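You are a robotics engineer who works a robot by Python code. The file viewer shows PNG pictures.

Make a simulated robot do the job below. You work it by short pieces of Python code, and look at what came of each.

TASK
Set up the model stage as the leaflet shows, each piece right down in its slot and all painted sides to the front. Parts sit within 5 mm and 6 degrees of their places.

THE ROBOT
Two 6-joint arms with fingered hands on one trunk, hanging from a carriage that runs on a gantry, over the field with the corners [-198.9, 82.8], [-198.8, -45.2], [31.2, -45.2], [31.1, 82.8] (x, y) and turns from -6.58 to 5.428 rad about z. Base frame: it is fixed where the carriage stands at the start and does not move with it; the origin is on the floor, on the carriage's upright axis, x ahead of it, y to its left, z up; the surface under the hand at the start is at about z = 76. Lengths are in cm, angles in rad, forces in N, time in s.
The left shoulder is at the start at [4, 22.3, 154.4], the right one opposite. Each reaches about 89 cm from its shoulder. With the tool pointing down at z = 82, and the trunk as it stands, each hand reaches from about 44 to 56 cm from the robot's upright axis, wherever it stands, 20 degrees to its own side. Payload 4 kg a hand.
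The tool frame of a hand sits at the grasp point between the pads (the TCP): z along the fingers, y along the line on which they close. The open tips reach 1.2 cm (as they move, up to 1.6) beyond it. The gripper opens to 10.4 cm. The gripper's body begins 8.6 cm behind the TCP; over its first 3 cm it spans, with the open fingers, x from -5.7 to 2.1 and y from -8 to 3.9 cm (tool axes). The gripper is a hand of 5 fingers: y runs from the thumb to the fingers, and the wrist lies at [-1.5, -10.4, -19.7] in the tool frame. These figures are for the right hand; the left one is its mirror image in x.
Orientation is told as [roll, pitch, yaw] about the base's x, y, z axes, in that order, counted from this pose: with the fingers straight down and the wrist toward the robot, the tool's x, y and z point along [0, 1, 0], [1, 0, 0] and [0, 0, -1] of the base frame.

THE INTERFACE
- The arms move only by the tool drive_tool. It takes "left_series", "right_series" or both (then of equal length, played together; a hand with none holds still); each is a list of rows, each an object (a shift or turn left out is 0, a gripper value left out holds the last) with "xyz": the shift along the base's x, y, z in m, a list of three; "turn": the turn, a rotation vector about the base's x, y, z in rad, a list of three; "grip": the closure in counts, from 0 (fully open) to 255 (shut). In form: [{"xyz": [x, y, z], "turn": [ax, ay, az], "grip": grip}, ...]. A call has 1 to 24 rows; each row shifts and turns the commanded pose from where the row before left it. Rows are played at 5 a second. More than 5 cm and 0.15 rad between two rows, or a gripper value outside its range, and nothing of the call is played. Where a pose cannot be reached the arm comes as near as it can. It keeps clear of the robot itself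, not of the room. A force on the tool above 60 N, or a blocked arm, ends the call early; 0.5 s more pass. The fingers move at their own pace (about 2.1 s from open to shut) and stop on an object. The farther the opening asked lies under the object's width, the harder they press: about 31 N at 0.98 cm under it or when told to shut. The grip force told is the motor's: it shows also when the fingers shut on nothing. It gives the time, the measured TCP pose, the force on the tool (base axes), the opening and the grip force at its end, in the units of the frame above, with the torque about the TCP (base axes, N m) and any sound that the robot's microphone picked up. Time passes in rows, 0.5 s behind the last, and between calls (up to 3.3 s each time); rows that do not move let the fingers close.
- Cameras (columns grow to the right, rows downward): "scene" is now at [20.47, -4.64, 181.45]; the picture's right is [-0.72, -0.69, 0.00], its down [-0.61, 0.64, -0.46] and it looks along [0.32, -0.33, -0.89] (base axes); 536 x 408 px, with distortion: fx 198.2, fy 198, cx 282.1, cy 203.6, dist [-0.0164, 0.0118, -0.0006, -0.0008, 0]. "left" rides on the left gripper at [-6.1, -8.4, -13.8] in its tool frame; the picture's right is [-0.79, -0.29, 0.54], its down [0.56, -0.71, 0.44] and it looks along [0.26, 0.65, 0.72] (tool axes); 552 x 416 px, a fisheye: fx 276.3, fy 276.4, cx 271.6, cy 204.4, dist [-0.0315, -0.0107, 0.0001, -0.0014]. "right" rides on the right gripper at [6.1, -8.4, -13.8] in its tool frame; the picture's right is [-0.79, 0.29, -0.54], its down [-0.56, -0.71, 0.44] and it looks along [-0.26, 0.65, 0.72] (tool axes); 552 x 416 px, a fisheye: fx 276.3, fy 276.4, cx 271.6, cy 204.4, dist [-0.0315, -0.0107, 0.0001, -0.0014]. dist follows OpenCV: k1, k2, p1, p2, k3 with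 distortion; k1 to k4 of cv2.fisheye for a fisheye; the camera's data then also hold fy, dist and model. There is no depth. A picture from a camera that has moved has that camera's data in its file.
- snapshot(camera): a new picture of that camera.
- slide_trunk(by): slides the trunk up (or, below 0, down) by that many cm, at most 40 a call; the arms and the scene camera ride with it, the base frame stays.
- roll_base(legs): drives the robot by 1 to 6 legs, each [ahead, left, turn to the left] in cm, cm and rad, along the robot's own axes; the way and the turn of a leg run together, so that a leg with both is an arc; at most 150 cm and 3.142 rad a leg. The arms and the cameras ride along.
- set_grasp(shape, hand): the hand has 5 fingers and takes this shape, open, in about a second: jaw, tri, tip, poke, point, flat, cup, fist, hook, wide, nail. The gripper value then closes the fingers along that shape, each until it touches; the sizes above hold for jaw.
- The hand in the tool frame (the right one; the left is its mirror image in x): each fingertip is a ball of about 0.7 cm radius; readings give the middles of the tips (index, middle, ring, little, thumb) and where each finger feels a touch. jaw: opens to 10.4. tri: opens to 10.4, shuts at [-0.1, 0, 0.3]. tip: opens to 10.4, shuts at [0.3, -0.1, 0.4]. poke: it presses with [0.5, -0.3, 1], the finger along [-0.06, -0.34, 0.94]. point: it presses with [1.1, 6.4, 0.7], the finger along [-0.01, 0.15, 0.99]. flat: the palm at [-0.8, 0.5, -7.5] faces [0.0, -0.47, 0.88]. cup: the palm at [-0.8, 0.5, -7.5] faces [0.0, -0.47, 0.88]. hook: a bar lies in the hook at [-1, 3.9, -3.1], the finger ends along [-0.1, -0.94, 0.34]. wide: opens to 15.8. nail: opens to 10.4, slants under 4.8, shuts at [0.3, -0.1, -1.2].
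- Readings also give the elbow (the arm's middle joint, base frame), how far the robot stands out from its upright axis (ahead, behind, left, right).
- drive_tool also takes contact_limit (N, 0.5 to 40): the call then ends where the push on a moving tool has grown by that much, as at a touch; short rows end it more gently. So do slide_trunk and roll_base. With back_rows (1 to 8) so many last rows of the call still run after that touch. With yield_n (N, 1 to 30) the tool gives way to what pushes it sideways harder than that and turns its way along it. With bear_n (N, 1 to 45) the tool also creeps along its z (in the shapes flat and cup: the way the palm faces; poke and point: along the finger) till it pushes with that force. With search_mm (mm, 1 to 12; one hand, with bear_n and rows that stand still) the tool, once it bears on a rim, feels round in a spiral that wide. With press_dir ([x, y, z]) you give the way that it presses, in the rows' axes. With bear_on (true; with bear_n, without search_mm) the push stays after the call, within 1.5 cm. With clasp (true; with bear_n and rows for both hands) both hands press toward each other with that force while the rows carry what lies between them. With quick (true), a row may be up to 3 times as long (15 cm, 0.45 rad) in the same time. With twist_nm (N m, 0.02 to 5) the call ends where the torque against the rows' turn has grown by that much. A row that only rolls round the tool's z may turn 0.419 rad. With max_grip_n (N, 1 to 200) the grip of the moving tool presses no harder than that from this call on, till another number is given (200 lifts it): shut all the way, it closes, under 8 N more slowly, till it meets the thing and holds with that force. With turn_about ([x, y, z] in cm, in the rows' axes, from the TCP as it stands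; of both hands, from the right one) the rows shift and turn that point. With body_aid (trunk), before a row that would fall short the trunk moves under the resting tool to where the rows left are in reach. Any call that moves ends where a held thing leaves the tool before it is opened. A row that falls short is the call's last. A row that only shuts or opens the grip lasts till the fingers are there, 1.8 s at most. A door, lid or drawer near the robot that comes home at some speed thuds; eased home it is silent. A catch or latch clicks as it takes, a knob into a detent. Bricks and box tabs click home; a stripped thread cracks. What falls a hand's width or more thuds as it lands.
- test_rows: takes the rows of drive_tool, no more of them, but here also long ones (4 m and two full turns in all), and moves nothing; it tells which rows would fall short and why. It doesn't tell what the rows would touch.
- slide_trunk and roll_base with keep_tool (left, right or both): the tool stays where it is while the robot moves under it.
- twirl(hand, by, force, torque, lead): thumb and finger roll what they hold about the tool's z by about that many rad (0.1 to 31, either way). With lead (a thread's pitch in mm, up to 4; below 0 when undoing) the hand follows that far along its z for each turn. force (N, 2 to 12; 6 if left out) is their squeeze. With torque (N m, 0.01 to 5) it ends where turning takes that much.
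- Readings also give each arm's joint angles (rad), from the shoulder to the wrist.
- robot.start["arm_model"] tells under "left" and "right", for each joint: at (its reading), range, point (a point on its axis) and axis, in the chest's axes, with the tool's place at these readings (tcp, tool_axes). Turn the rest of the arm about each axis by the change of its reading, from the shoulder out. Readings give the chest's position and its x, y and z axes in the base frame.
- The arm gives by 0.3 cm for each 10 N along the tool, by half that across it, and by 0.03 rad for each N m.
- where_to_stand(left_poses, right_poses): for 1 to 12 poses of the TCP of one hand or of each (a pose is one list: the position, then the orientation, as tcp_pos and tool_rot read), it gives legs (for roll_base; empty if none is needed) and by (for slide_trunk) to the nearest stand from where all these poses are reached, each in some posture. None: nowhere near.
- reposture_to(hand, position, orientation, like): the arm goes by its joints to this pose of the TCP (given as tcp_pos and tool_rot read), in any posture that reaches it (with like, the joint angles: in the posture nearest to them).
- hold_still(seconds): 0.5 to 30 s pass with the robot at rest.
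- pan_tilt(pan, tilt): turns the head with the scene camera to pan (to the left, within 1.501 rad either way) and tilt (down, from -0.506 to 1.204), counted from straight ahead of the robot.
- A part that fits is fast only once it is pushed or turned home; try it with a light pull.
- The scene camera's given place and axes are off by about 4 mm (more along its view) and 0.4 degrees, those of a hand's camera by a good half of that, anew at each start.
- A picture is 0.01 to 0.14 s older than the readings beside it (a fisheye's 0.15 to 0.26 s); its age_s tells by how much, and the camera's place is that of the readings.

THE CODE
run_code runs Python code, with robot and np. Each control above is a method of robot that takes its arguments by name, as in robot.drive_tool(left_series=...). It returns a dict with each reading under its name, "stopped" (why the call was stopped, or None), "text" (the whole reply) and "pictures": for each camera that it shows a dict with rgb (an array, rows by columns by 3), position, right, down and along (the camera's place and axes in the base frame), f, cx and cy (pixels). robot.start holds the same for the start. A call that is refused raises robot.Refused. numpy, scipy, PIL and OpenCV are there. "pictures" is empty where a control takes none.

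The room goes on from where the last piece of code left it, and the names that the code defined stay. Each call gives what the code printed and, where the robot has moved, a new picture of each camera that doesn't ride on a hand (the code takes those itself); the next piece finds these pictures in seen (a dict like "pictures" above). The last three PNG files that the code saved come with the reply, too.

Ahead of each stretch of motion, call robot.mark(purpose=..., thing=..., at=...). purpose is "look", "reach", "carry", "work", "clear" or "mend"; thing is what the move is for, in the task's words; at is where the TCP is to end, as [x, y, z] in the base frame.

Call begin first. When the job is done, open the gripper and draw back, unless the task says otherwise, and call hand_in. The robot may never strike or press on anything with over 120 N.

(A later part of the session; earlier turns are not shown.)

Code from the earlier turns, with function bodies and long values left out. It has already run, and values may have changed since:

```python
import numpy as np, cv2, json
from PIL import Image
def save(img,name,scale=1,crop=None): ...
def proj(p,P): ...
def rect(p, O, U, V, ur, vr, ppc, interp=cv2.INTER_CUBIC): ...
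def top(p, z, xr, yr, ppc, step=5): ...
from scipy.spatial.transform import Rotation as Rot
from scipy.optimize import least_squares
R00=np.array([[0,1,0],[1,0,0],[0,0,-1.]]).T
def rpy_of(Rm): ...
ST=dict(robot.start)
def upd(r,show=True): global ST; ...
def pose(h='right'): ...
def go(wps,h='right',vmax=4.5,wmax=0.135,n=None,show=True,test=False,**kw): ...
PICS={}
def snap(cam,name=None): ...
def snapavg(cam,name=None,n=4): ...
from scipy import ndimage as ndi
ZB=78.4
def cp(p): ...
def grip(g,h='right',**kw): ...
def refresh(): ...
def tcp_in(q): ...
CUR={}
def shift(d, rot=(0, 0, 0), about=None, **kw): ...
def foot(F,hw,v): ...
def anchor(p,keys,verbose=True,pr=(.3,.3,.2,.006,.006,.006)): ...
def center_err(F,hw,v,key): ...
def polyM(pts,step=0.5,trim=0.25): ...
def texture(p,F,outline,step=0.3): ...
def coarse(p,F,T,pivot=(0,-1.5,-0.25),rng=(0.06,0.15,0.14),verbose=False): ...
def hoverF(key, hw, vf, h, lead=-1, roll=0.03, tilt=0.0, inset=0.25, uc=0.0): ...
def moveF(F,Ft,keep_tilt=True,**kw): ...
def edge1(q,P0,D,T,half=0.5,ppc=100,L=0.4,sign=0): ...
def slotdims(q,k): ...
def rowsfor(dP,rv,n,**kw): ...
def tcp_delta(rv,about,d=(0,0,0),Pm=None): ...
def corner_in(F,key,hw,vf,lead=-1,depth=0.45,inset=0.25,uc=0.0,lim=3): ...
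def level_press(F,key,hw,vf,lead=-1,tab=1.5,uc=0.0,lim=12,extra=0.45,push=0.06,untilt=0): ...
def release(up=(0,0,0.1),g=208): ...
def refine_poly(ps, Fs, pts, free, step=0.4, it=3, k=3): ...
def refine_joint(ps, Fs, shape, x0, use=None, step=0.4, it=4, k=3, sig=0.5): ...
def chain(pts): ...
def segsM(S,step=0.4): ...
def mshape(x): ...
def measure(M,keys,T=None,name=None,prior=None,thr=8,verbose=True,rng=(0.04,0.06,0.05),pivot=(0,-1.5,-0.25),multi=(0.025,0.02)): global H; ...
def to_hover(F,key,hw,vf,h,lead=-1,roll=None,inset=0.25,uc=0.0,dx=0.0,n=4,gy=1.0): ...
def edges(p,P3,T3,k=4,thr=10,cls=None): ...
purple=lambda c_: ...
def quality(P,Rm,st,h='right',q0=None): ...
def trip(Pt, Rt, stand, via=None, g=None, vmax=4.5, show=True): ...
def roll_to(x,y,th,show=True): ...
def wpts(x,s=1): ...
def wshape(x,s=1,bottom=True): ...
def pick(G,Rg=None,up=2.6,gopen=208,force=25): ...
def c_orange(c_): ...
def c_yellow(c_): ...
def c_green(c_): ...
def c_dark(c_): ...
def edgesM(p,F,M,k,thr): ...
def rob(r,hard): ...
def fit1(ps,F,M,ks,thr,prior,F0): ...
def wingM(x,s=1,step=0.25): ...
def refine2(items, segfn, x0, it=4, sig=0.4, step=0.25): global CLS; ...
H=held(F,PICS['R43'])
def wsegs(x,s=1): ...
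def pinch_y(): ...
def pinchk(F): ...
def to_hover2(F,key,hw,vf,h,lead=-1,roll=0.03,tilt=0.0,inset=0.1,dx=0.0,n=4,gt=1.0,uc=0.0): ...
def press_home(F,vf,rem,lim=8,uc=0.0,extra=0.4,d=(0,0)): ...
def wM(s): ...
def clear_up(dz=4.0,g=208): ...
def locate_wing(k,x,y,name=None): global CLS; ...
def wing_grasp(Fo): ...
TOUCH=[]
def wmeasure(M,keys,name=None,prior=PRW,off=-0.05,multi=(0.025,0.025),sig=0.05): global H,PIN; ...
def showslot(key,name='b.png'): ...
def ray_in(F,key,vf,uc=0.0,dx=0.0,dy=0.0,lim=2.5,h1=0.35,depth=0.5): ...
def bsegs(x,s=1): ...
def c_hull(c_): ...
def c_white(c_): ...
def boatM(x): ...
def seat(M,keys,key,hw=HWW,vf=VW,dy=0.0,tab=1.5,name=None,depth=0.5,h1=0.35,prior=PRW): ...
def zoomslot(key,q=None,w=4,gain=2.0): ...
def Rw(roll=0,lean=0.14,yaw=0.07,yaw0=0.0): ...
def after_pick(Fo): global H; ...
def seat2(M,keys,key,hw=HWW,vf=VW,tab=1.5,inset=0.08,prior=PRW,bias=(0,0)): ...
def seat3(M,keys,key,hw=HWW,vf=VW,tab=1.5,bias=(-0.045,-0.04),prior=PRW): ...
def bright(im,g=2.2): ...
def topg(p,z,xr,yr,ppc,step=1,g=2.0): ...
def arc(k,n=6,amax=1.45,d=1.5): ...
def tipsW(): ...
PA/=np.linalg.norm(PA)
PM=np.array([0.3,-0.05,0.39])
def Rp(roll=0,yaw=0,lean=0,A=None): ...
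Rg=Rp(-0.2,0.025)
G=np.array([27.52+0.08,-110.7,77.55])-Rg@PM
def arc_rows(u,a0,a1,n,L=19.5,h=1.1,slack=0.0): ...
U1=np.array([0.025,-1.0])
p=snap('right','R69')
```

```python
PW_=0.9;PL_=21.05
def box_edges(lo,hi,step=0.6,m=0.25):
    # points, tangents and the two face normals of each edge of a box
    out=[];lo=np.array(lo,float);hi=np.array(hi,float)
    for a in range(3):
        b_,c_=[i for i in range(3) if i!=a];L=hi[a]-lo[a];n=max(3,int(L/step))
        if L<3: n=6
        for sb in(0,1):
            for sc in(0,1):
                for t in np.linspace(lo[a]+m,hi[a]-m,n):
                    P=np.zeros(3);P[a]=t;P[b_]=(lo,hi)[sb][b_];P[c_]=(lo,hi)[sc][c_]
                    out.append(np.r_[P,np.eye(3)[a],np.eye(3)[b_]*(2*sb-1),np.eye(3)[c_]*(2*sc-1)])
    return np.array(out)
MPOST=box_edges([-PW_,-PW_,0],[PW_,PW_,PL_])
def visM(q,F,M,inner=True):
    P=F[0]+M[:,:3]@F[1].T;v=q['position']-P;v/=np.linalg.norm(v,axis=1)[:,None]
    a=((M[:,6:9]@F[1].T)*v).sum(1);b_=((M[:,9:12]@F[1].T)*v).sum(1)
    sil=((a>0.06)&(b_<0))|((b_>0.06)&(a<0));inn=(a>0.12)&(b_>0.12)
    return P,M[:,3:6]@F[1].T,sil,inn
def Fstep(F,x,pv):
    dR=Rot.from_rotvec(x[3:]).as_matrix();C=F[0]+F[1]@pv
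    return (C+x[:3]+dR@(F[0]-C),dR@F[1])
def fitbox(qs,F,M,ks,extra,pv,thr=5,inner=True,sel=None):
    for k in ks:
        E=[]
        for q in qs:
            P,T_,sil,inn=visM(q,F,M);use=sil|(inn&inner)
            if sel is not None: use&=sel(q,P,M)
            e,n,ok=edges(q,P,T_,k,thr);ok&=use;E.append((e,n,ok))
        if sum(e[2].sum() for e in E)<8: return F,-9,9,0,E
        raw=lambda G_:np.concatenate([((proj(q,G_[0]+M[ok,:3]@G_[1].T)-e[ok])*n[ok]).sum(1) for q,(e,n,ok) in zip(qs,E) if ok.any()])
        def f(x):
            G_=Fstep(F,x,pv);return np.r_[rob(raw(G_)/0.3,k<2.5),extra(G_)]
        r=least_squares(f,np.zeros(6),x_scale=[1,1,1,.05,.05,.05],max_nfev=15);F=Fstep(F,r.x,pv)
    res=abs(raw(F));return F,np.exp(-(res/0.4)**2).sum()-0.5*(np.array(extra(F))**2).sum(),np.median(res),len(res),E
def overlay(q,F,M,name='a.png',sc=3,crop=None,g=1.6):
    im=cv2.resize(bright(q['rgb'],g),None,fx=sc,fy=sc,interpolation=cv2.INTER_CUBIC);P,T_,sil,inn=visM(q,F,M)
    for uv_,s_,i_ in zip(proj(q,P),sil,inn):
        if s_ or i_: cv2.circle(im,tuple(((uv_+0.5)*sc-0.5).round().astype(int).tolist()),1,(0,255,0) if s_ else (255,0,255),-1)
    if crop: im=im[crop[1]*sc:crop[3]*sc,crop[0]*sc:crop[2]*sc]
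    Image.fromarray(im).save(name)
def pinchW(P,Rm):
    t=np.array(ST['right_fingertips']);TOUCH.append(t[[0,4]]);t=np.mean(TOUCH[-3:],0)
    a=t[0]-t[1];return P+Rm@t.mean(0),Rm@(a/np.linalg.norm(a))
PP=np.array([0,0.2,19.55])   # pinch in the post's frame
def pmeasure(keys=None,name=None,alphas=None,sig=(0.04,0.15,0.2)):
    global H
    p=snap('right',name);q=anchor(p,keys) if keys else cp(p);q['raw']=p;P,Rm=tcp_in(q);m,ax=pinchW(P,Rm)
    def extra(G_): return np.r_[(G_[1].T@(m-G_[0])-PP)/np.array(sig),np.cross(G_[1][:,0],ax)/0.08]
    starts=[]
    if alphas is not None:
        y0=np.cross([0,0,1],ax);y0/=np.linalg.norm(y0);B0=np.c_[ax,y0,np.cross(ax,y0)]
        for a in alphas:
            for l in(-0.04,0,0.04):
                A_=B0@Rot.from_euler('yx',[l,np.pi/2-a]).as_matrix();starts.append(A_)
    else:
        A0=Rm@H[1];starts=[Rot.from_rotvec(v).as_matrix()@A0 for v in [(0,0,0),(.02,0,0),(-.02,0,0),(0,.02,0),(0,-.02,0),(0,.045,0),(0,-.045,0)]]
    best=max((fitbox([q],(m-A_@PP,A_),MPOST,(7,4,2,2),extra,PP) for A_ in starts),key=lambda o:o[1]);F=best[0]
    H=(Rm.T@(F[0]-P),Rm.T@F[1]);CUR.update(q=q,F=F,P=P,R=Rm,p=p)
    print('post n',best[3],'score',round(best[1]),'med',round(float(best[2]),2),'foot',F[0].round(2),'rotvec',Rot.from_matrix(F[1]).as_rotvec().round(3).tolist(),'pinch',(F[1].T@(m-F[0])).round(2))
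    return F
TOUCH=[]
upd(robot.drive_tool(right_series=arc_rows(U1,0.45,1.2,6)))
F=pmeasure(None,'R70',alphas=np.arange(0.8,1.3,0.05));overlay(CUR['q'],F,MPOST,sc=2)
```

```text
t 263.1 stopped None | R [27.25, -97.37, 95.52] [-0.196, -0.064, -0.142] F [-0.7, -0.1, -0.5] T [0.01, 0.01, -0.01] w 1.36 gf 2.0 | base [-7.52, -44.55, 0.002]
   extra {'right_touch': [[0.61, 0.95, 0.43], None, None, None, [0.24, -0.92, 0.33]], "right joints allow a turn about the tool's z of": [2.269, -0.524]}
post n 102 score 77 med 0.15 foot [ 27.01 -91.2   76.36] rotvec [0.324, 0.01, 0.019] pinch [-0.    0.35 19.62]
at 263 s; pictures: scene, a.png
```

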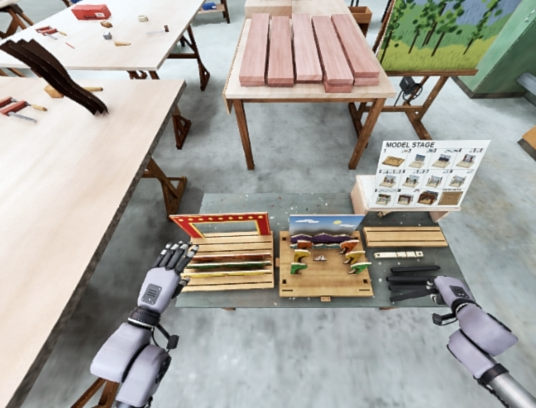

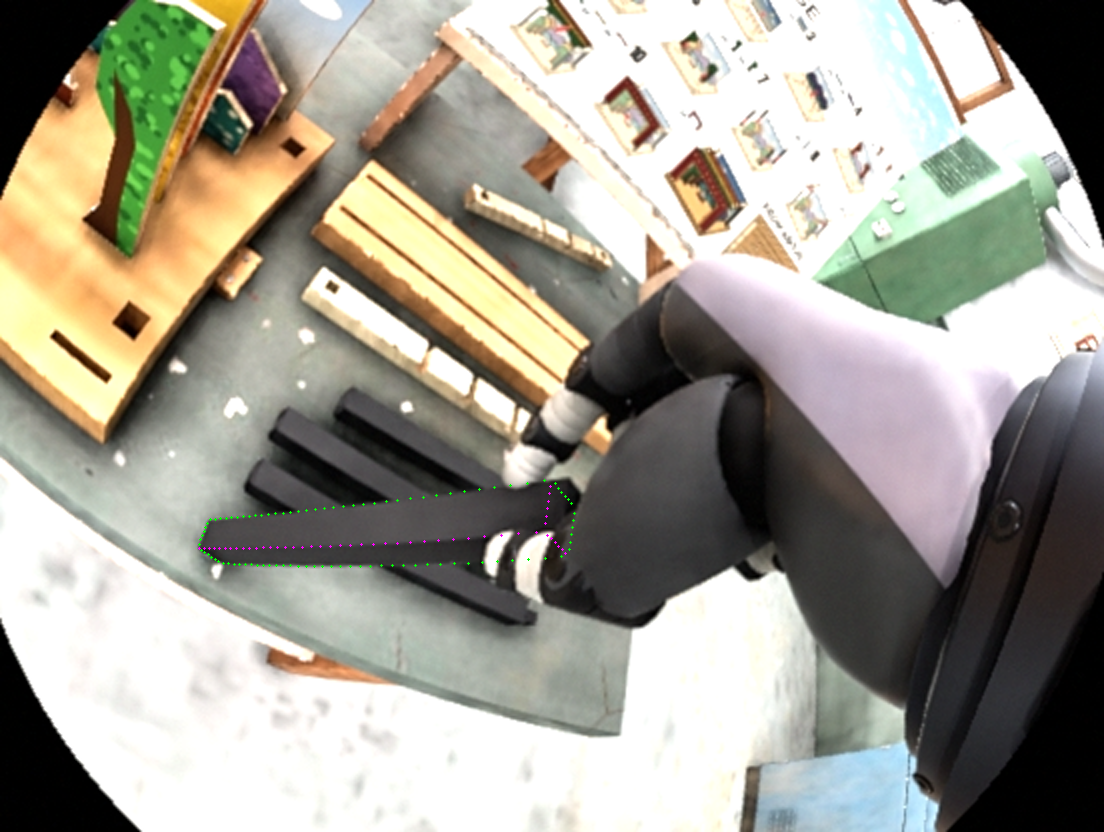

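```python
rows=arc_rows(U1,1.247,1.571,4,L=19.62,h=1.25)
upd(robot.drive_tool(right_series=rows))
grip(255,max_grip_n=20)
PP=np.array([0,0.35,19.6])
F=pmeasure(None,'R71',alphas=np.arange(1.35,1.65,0.04));overlay(CUR['q'],F,MPOST,sc=2)
```

```text
t 264.3 stopped None | R [27.05, -91.12, 96.2] [-0.194, -0.064, -0.14] F [-0.1, -0.1, 0.3] T [0.01, 0.01, -0.02] w 1.42 gf 2.6 | base [-7.52, -44.55, 0.002]
   extra {'right_touch': [[0.6, 0.91, 0.41], None, None, None, [0.09, -0.94, 0.26]], "right joints allow a turn about the tool's z of": [2.094, -2.269]}
t 264.9 stopped None | R [27.05, -91.12, 96.19] [-0.194, -0.064, -0.14] F [-0.3, -0.5, -0.1] T [-0.01, 0.0, 0.03] w 1.29 gf 20.2 | base [-7.52, -44.55, 0.002]
   extra {'left_mean force': [-0.09, -0.21, -0.3], 'right_mean force': [0.36, 0.07, -0.58], 'right_touch': [[0.48, 0.78, 0.34], None, None, None, [-0.08, -0.87, 0.24]], "right joints allow a turn about the tool's z of": [2.094, -2.269]}
post n 98 score 68 med 0.15 foot [ 26.71 -88.45  76.46] rotvec [0.154, 0.013, 0.102] pinch [-0.01  0.5  19.48]
at 265 s; pictures: scene, a.png
```

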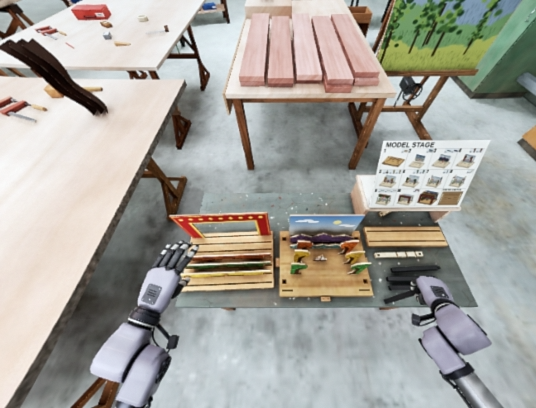

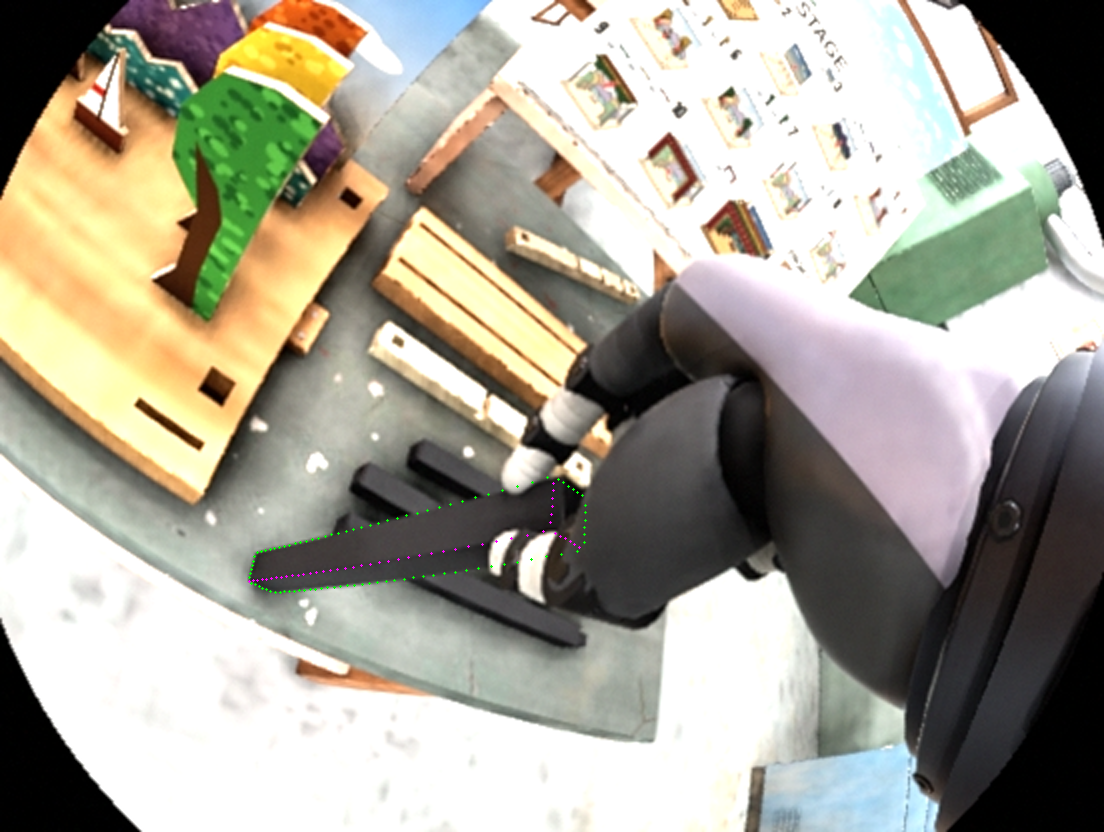

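```python
PP=np.array([0,0.45,19.55])
def tool_at(foot,A=np.eye(3)):
    Rm=A@H[1].T;return np.array(foot,float)-Rm@H[0],Rm
robot.mark(purpose='carry',thing='first black post to the back left hole',at=[53.9,-44.9,101])
P,Rm=pose()
wps=[(P+[0.3,0.5,3.0],Rm),tool_at([30,-84,81.5]),tool_at([32,-72.5,81.8])]
print([w[0] for w in wps],rpy_of(wps[-1][1]))
go(wps,test=True)
for f_ in ([32,-43.5,81.8],[40,-43.5,81.5],[53.9,-45.2,80.5],[53.9,-45.2,77.5]):
    print(quality(*tool_at(f_),[-7.2,-15.5,143.4,0])[0])
```

```text
[array([ 27.35, -90.62,  99.19]), array([ 29.96, -83.63, 101.42]), array([ 31.96, -72.13, 101.72])] [-0.34 -0.11 -0.23]
7 right hand would fall short: row 6, 7 (row 6: the arm would meet the robot's body; short by 2.9 cm and 0.0 rad; another posture of the arm reaches the last pose; with body_aid the robot looks for a place from which the rows are in reach)
right fingertips at the last pose, as now bent (base frame): [[33.3, -71.9, 101.2], [31.2, -71.0, 107.0], [30.5, -72.1, 108.2], [29.9, -73.3, 109.2], [30.6, -72.2, 101.3]]
2.7755575615628914e-16
0.5059967896834446
1.2826149441390424
1.332414855544764
at 265 s; pictures: scene
```

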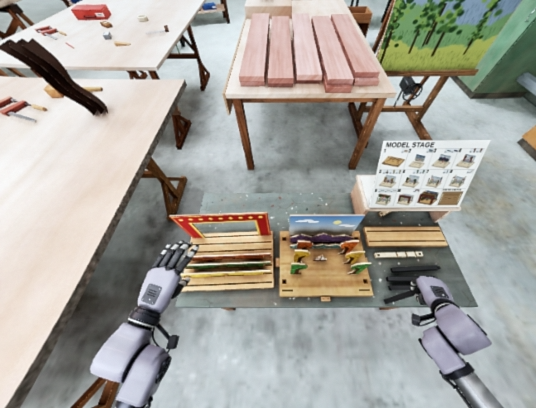

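```python
wps=[(P+[0.3,0.5,3.0],Rm),tool_at([32,-82.0,81.8])]
go(wps,test=True)
for f_ in ([32,-43.8,81.8],[40,-43.5,81.5],[53.9,-45.2,80.5],[53.9,-45.2,77.5]):
    print(quality(*tool_at(f_),[-7.2,-6.3,143.4,0])[0])
go(wps+[tool_at([40,-81.7,81.5]),tool_at([50,-82.2,81.2]),tool_at([53.9,-83.4,80.5])],test=True)
```

```text
4 every row is in reach
right fingertips at the last pose, as now bent (base frame): [[33.3, -81.4, 101.2], [31.2, -80.5, 107.0], [30.5, -81.7, 108.2], [29.9, -82.9, 109.2], [30.6, -81.7, 101.3]]
1.814030525301007
2.1952567632401996
2.3243996183402102
2.1743048192517773
9 every row is in reach
right fingertips at the last pose, as now bent (base frame): [[55.2, -82.8, 99.9], [53.1, -81.9, 105.7], [52.4, -83.0, 106.9], [51.8, -84.2, 107.9], [52.5, -83.1, 100.0]]
at 265 s; pictures: scene
```

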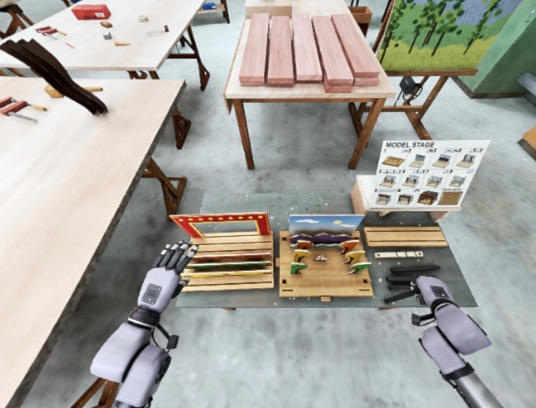

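```python
r=go(wps,vmax=3.5)
if not r['stopped']:
    roll_to(-7.2,-6.3,0)
    F=pmeasure(['hFL','pL','hBL'],'R72');overlay(CUR['q'],F,MPOST,sc=2)
```

```text
t 266.4 stopped None | R [31.91, -81.68, 101.77] [-0.349, -0.104, -0.231] F [-0.3, -0.2, -0.4] T [0.03, 0.0, -0.01] w 1.23 gf 19.9 | base [-7.52, -44.55, 0.002]
   extra {'right_touch': [[0.51, 0.8, 0.33], None, None, None, [-0.05, -0.84, 0.34]], "right joints allow a turn about the tool's z of": [1.92, -1.92]}
t 268.9 stopped None | R [32.04, -43.37, 101.64] [-0.347, -0.106, -0.23] F [0.3, 0.7, -0.4] T [0.0, 0.0, 0.01] w 1.23 gf 19.9 | base [-7.11, -6.37, 0.007]
   extra {'right_touch': [[0.45, 0.81, 0.4], None, None, None, [0.13, -0.96, 0.26]]}
anchor n 43 med 0.14 shift [-0.02  0.18 -0.07] mrad [ 1.7  0.6 -1.2]
post n 102 score 83 med 0.1 foot [ 31.78 -43.26  81.78] rotvec [0.02, 0.007, 0.066] pinch [ 0.1   0.6  19.32]
at 269 s; pictures: scene, a.png
```

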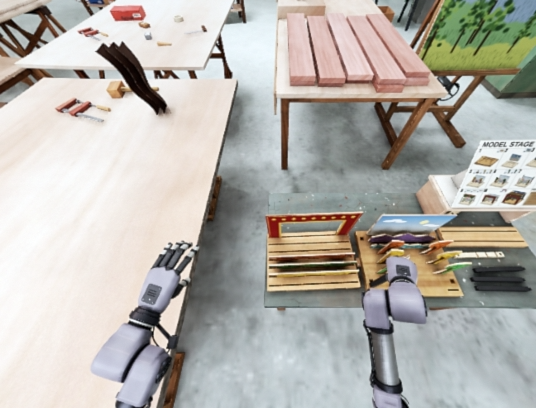

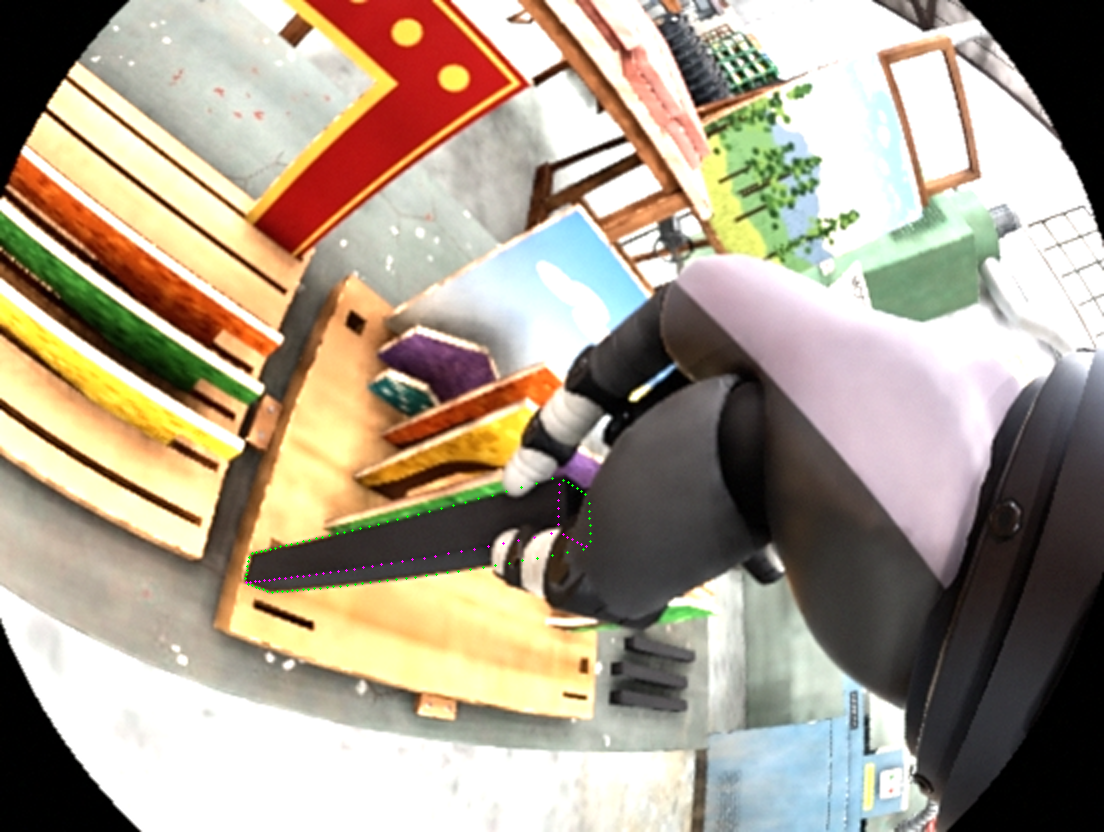

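```python
p=snapavg('right',None,6);q=dict(CUR['q']);q['rgb']=p['rgb']
def section(q,F,zs,span=2.0,ppc=100):
    # profile across the post, in the plane through its axis that faces the camera
    out=[]
    for z0,z1 in zs:
        C=F[0]+F[1][:,2]*(z0+z1)/2;v=q['position']-C;v-=F[1][:,2]*(v@F[1][:,2]);v/=np.linalg.norm(v);u=np.cross(F[1][:,2],v)
        im=rect(q,F[0],u,F[1][:,2],(-span,span),(z0,z1),ppc);out.append((im,u,v))
    return out
im,u,v=section(q,F,[(-1.5,22)],ppc=45)[0]
Image.fromarray(np.rot90(bright(im,3),-1)).save('b.png')
overlay(q,F,MPOST,'a.png',sc=6,crop=(110,225,310,315),g=2.5)
print(np.mean(TOUCH,0),len(TOUCH))
for z0 in (1,5,9,13):
    im,u,v=section(q,F,[(z0,z0+3)])[0];pr=im.astype(float).mean((0,2));g=ndi.gaussian_filter1d(pr,3,order=1)
    xs=np.arange(len(pr))/100-2
    cs=[]
    for sx,sy in((1,1),(-1,1),(-1,-1),(1,-1)):
        c=F[1]@np.array([sx*.9,sy*.9,0]);C=F[0]+F[1][:,2]*(z0+1.5);D=(q['position']-C)@v;cs.append(round(float((c@u)*D/(D-c@v)),3))
    pk=[i for i in range(5,len(g)-5) if abs(g[i])==abs(g[max(0,i-12):i+13]).max() and abs(g[i])>0.25]
    print(z0,'model',cs,'edges',[(round(xs[i],2),round(g[i],1)) for i in pk])
```

```text
[[ 0.71  1.24  0.4 ]
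 [-0.15 -1.39  0.33]] 3
1 model [-1.234, 0.469, 1.164, -0.399] edges [(np.float64(-1.62), np.float64(-1.2)), (np.float64(-1.26), np.float64(-3.3)), (np.float64(0.46), np.float64(0.8)), (np.float64(1.16), np.float64(3.9)), (np.float64(1.51), np.float64(0.5))]
5 model [-1.234, 0.469, 1.164, -0.399] edges [(np.float64(-1.95), np.float64(-0.3)), (np.float64(-1.66), np.float64(-0.6)), (np.float64(-1.23), np.float64(-5.7)), (np.float64(0.46), np.float64(1.1)), (np.float64(1.17), np.float64(5.7))]
9 model [-1.234, 0.469, 1.164, -0.399] edges [(np.float64(-1.88), np.float64(3.7)), (np.float64(-1.62), np.float64(-6.3)), (np.float64(-1.23), np.float64(-2.2)), (np.float64(0.47), np.float64(0.9)), (np.float64(1.17), np.float64(6.1))]
13 model [-1.234, 0.469, 1.164, -0.399] edges [(np.float64(-1.86), np.float64(3.3)), (np.float64(-1.63), np.float64(-4.8)), (np.float64(-1.25), np.float64(-2.5)), (np.float64(0.48), np.float64(0.7)), (np.float64(1.17), np.float64(8.1))]
at 269 s; pictures: b.png, a.png
```

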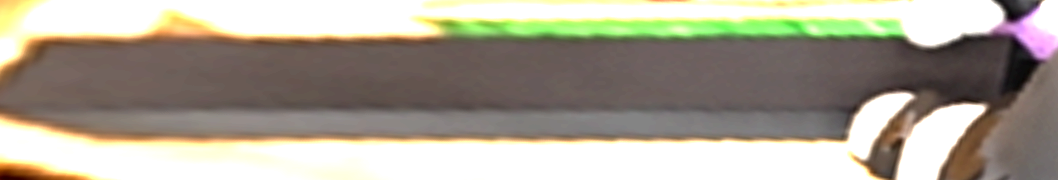

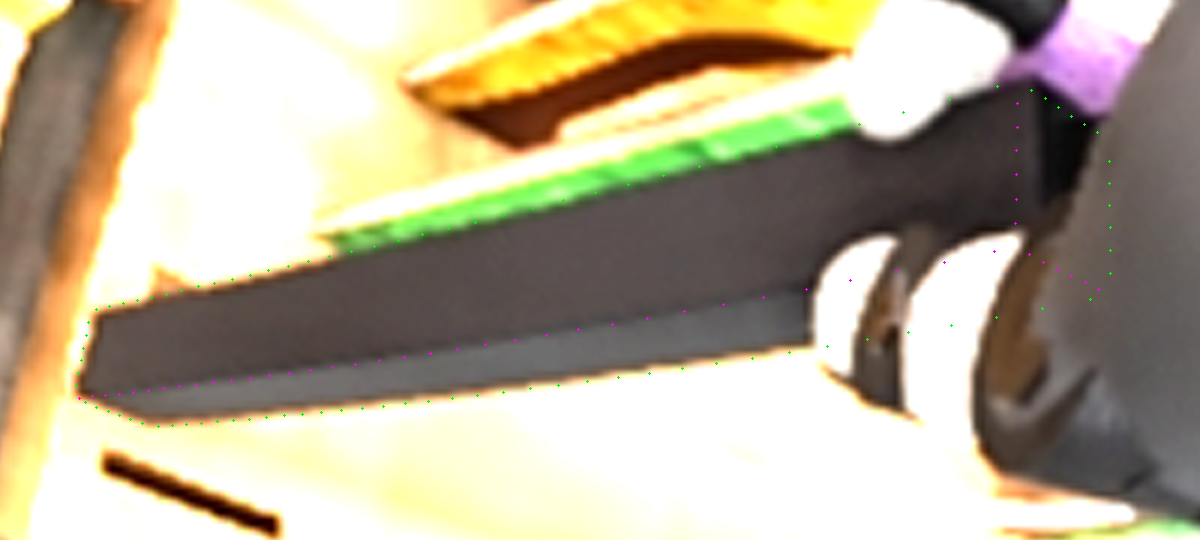

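```python
Image.fromarray(np.hstack([topg(cp('R65'),78.2,(25,41),(-97,-89),55,1),topg(cp('R65'),78.2,(25,41),(-117,-109),55,1)])).save('a.png')
Image.fromarray(topg(cp('R4'),78.2,(25,41),(-119,-89),36,1)).save('b.png')
```

```text
at 269 s; pictures: a.png, b.png
```

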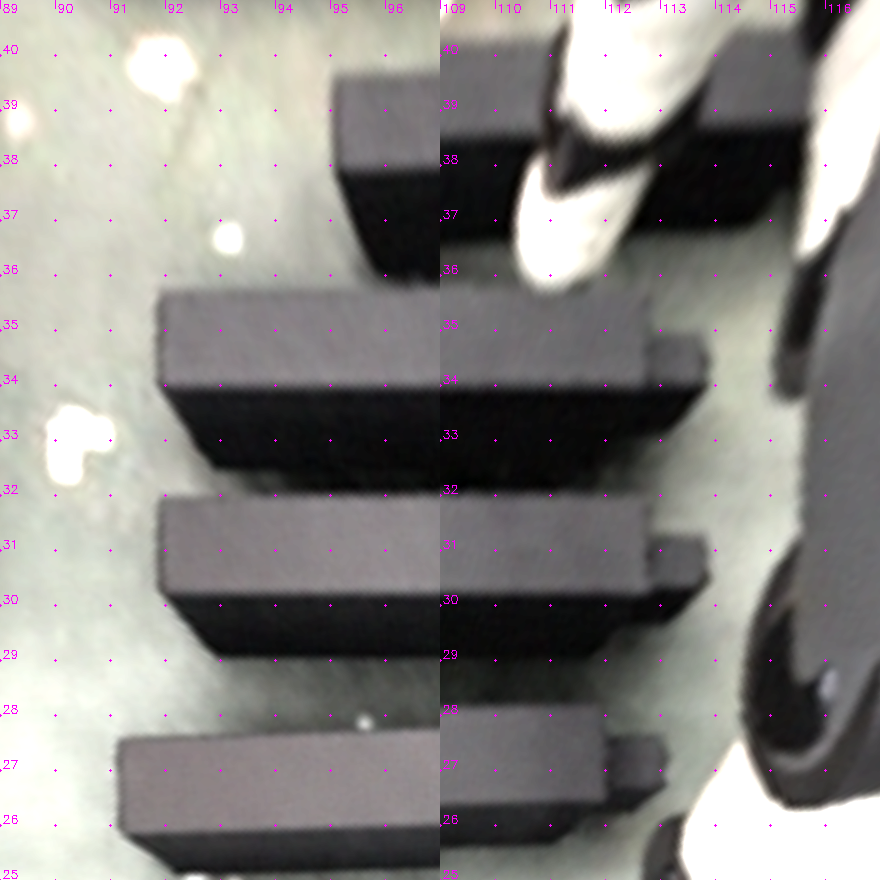

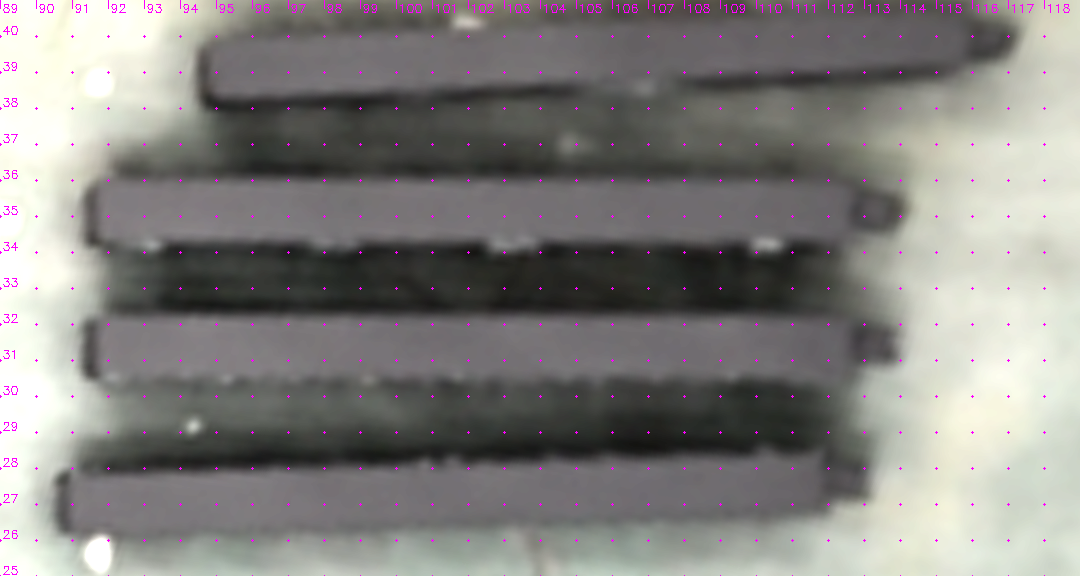

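```python
PL_=21.0
MPOST=box_edges([-PW_,-PW_,0],[PW_,PW_,PL_])
ends=MPOST[abs(MPOST[:,5])<0.5];MPOST=np.vstack([MPOST,ends])
PP=np.array([0.03,0.55,19.2])
def pmeasure(keys=None,name=None,alphas=None,sig=(0.08,0.2,0.4),avg=4,anch=None):
    global H
    p=snapavg('right',name,avg);q=(anch or anchor)(p,keys) if keys else cp(p);q['raw']=p;P,Rm=tcp_in(q);m,ax=pinchW(P,Rm)
    def extra(G_): return np.r_[(G_[1].T@(m-G_[0])-PP)/np.array(sig),np.cross(G_[1][:,0],ax)/0.08]
    starts=[]
    if alphas is not None:
        y0=np.cross([0,0,1],ax);y0/=np.linalg.norm(y0);B0=np.c_[ax,y0,np.cross(ax,y0)]
        for a in alphas:
            for l in(-0.04,0,0.04):
                A_=B0@Rot.from_euler('yx',[l,np.pi/2-a]).as_matrix();starts.append((m-A_@PP,A_))
    else:
        A0=Rm@H[1];O=P+Rm@H[0];pl=A0.T@(m-O)
        for v in [(0,0,0),(.02,0,0),(-.02,0,0),(0,.02,0),(0,-.02,0),(0,.045,0),(0,-.045,0)]:
            A_=Rot.from_rotvec(v).as_matrix()@A0;starts.append((m-A_@pl,A_))
    best=max((fitbox([q],F_,MPOST,(7,4,2,2),extra,PP,thr=2.5) for F_ in starts),key=lambda o:o[1]);F=best[0]
    # try other depths along the ray to the foot
    d=q['position']-F[0];d/=d[2];c2=[best]
    for s_ in(-0.5,-0.25,0.25,0.5):
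        c2.append(fitbox([q],(F[0]+d*s_,F[1]),MPOST,(3,2,2),extra,PP,thr=2.5))
    best=max(c2,key=lambda o:o[1]);F=best[0]
    H=(Rm.T@(F[0]-P),Rm.T@F[1]);CUR.update(q=q,F=F,P=P,R=Rm,p=p)
    print('post n',best[3],'score',round(best[1]),'med',round(float(best[2]),2),'foot',F[0].round(2),'rotvec',Rot.from_matrix(F[1]).as_rotvec().round(3).tolist(),'pinch',(F[1].T@(m-F[0])).round(2))
    return F
F=pmeasure(['hFL','pL','hBL'])
overlay(CUR['q'],F,MPOST,'b.png',sc=6,crop=(110,225,310,315),g=2.5)
def rel(Pt,Rt):
    # a target given in the anchored frame -> the same step from the pose as read
    P,Rm=pose();return P+(Pt-CUR['P']),Rt@CUR['R'].T@Rm
wps=[rel(*tool_at([42,-43.9,81.6])),rel(*tool_at([50.8,-44.8,80.5]))]
go(wps,vmax=4)
F=pmeasure(['hFL','pL','hBL'],'R73');overlay(CUR['q'],F,MPOST,sc=2)
Image.fromarray(top(CUR['q'],ZB,(49,59),(-51,-41),90,1)).save('c.png')
```

```text
anchor n 43 med 0.13 shift [-0.02  0.17 -0.07] mrad [ 1.8  0.6 -1.1]
post n 115 score 97 med 0.1 foot [ 31.76 -43.21  81.94] rotvec [0.019, 0.007, 0.067] pinch [ 0.1   0.53 19.17]
t 270.4 stopped None | R [50.73, -44.48, 100.26] [-0.359, -0.113, -0.296] F [-0.2, 0.1, 0.2] T [0.0, 0.0, 0.01] w 1.24 gf 19.9 | base [-7.11, -6.33, 0.007]
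   extra {'right_touch': [[0.59, 0.78, 0.49], None, None, None, [0.17, -0.94, 0.26]], "right joints allow a turn about the tool's z of": [1.92, -2.269]}
anchor n 17 med 0.19 shift [-0.44 -0.02  0.23] mrad [-1.4  4.4 -3.1]
post n 117 score 85 med 0.14 foot [ 51.3  -44.55  80.81] rotvec [0.015, -0.053, -0.127] pinch [-0.13  0.45 19.24]
at 270 s; pictures: scene, b.png, a.png, c.png
```

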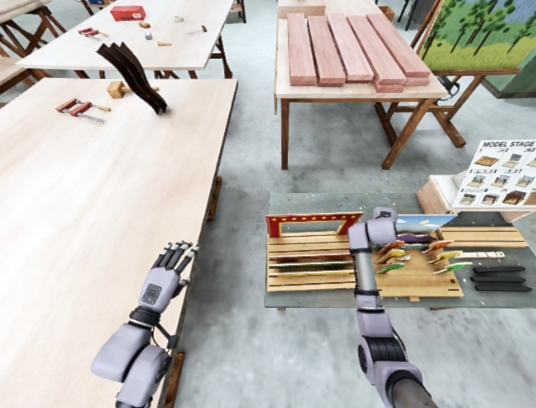

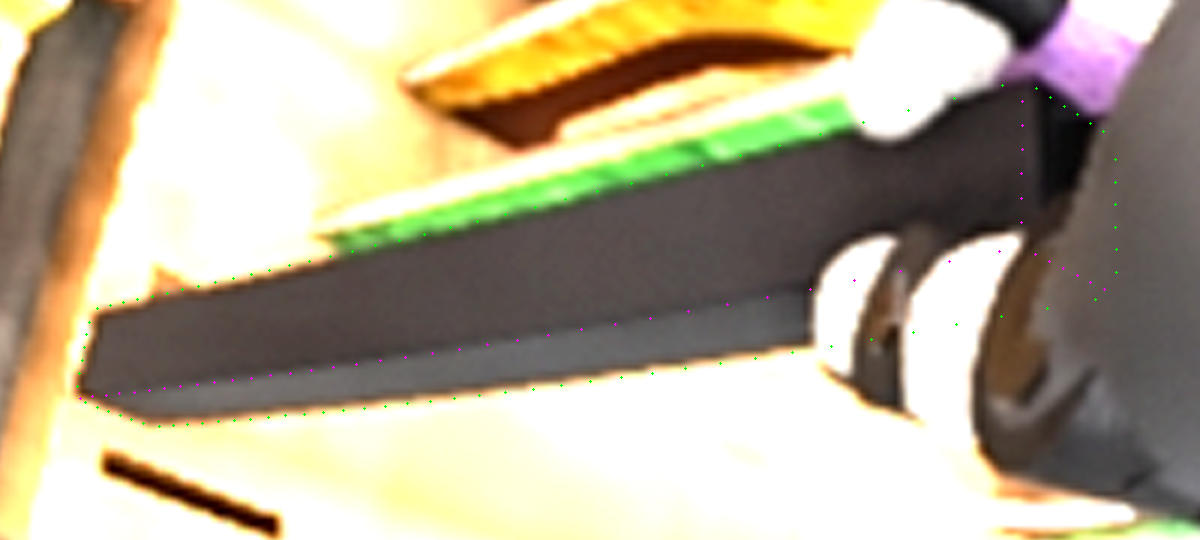

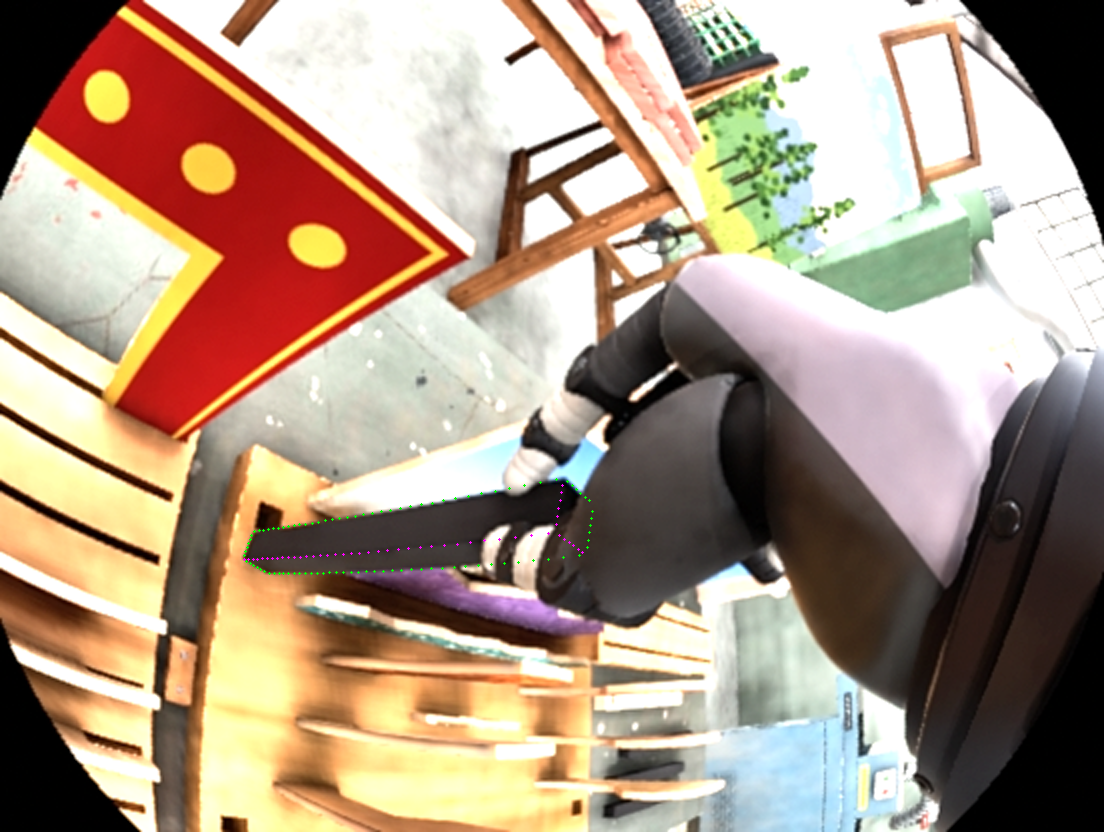

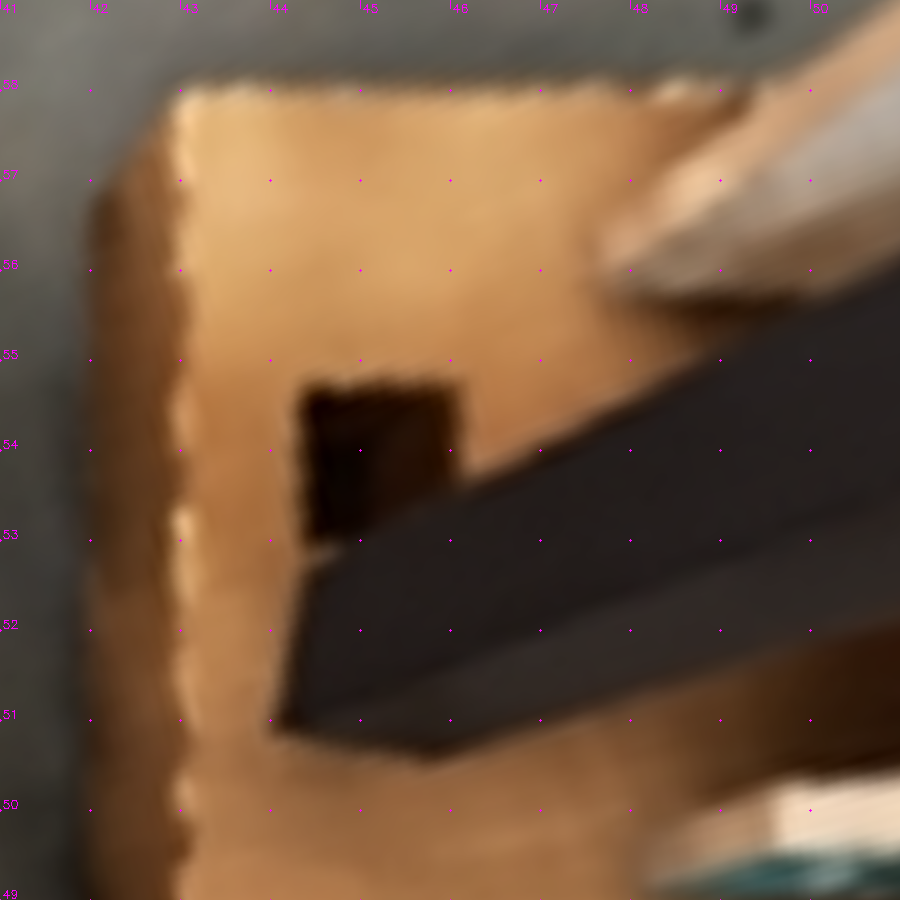

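```python
print(np.array(TOUCH));print(ST['right_touch'])
P,Rm=CUR['P'],CUR['R'];t=np.array(ST['right_fingertips'])[[0,4]]
print((P+t@Rm.T-F[0])@F[1])
a_=PICS['R72']['rgb'][215:320,215:320];b_=PICS['R73']['rgb'][215:320,215:320];c_=PICS['R70']['rgb'][215:320,215:320];d_=snapavg('right')['rgb'][215:320,215:320]
save(bright(np.vstack([np.hstack([c_,a_]),np.hstack([b_,d_])]),1.5),'a.png',5)
```

```text
[[[ 0.66  1.4   0.42]
  [ 0.01 -1.5   0.37]]

 [[ 0.74  1.16  0.39]
  [-0.33 -1.23  0.28]]

 [[ 0.74  1.16  0.39]
  [-0.13 -1.43  0.34]]

 [[ 0.74  1.16  0.39]
  [-0.13 -1.43  0.34]]

 [[ 0.74  1.16  0.39]
  [ 0.25 -1.39  0.28]]]
[[0.59, 0.78, 0.49], None, None, None, [0.17, -0.94, 0.26]]
[[ 1.2   0.56 19.14]
 [-1.4   0.58 19.28]]
at 270 s; pictures: a.png
```

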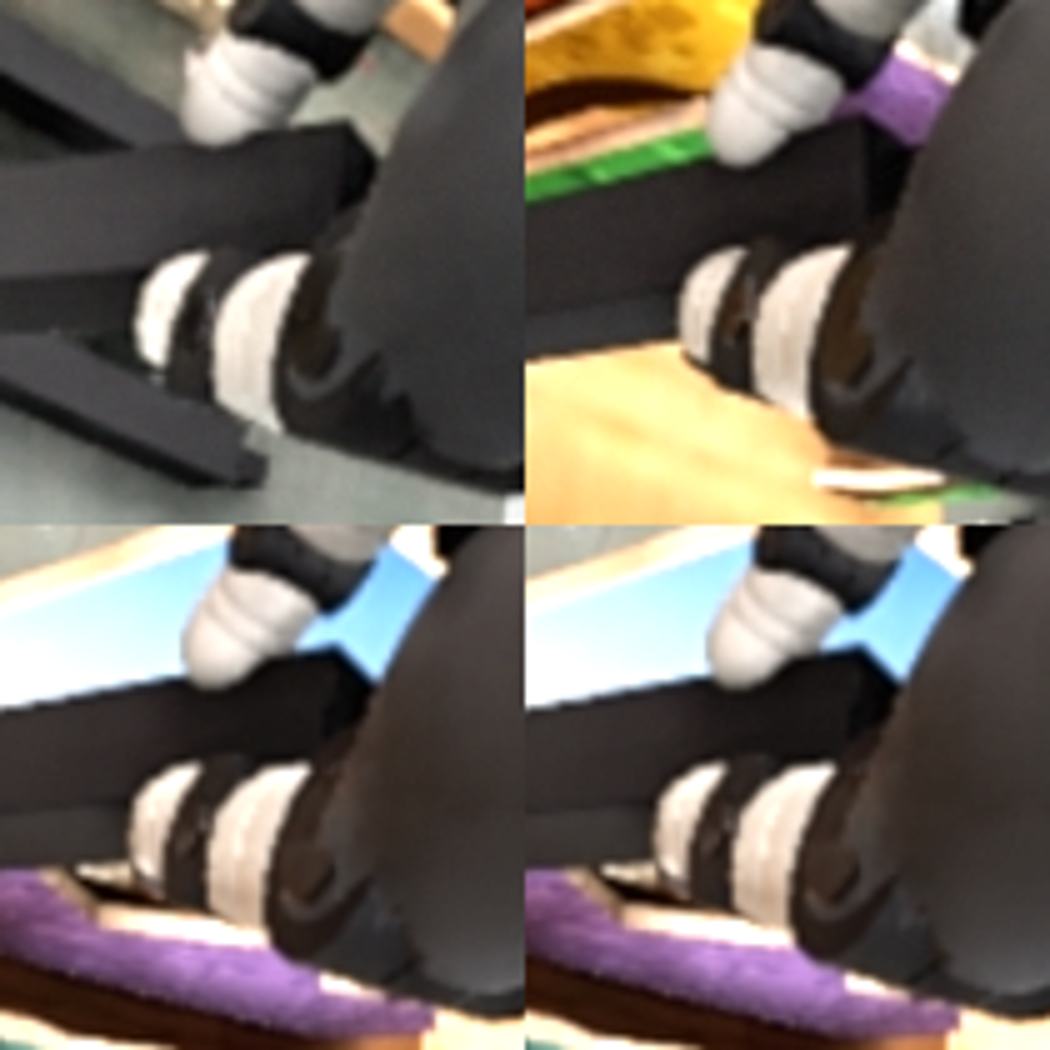

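```python
for i in range(2):
    upd(robot.hold_still(seconds=0.8),False);print(ST['right_fingertips'][0],ST['right_fingertips'][4],ST['right_gripper_force'],ST['right_gripper_width'])
    TOUCH=[];F=pmeasure(['hFL','pL','hBL'])
```

```text
[0.74, 1.16, 0.39] [0.06, -1.42, 0.26] 19.9 1.24
anchor n 15 med 0.16 shift [-0.15 -0.12  0.01] mrad [-1.1  1.6 -1.2]
post n 117 score 86 med 0.16 foot [ 51.49 -44.65  80.7 ] rotvec [0.01, -0.047, -0.106] pinch [-0.16  0.46 19.14]
[0.74, 1.16, 0.39] [-0.13, -1.44, 0.32] 20.1 1.23
anchor n 17 med 0.23 shift [-0.09 -0.08  0.08] mrad [-1.5  2.5 -0.8]
post n 114 score 89 med 0.12 foot [ 50.57 -44.9   80.87] rotvec [-0.008, 0.002, 0.002] pinch [-0.12  0.38 19.02]
at 272 s; pictures: scene
```

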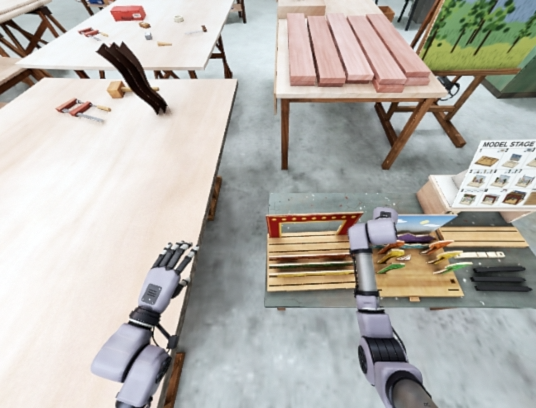

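```python
grip(255,max_grip_n=6)
for i in range(3):
    if i: upd(robot.hold_still(seconds=0.6),False)
    print(ST['right_fingertips'][0],ST['right_fingertips'][4],ST['right_gripper_force'],ST['right_gripper_width'])
    TOUCH=[];F=pmeasure(['hFL','pL','hBL'])
overlay(CUR['q'],F,MPOST,'b.png',sc=6,crop=(110,225,310,315),g=2.5)
```

```text
t 272.7 stopped None | R [50.65, -44.46, 100.23] [-0.359, -0.115, -0.296] F [-0.3, -0.2, -1.0] T [-0.04, 0.01, 0.0] w 1.31 gf 7.2 | base [-7.11, -6.33, 0.007]
   extra {'left_mean force': [0.06, 0.09, 0.67], 'right_mean force': [-0.1, -0.28, -0.3], 'right_touch': [[0.55, 0.96, 0.41], None, None, None, [0.28, -0.93, 0.24]], "right joints allow a turn about the tool's z of": [1.92, -2.269]}
[0.66, 1.31, 0.41] [0.22, -1.42, 0.39] 7.2 1.31
anchor n 15 med 0.15 shift [-0.12 -0.1   0.04] mrad [-1.1  2.1 -1.3]
post n 117 score 92 med 0.12 foot [ 51.33 -44.63  80.71] rotvec [0.01, -0.037, -0.097] pinch [-0.07  0.46 19.06]
[0.66, 1.31, 0.41] [0.13, -1.36, 0.32] 6.1 1.26
anchor n 13 med 0.14 shift [-0.15 -0.12  0.01] mrad [-1.3  1.5 -1. ]
post n 117 score 88 med 0.13 foot [ 51.43 -44.44  80.65] rotvec [0.024, -0.042, -0.135] pinch [-0.09  0.47 19.16]
[0.66, 1.31, 0.41] [0.13, -1.36, 0.32] 6.9 1.25
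anchor n 17 med 0.14 shift [-0.11 -0.09  0.05] mrad [-1.3  2.1 -1.3]
post n 117 score 91 med 0.13 foot [ 50.94 -44.59  80.4 ] rotvec [0.013, -0.016, -0.123] pinch [-0.07  0.46 19.43]
at 274 s; pictures: scene, b.png
```

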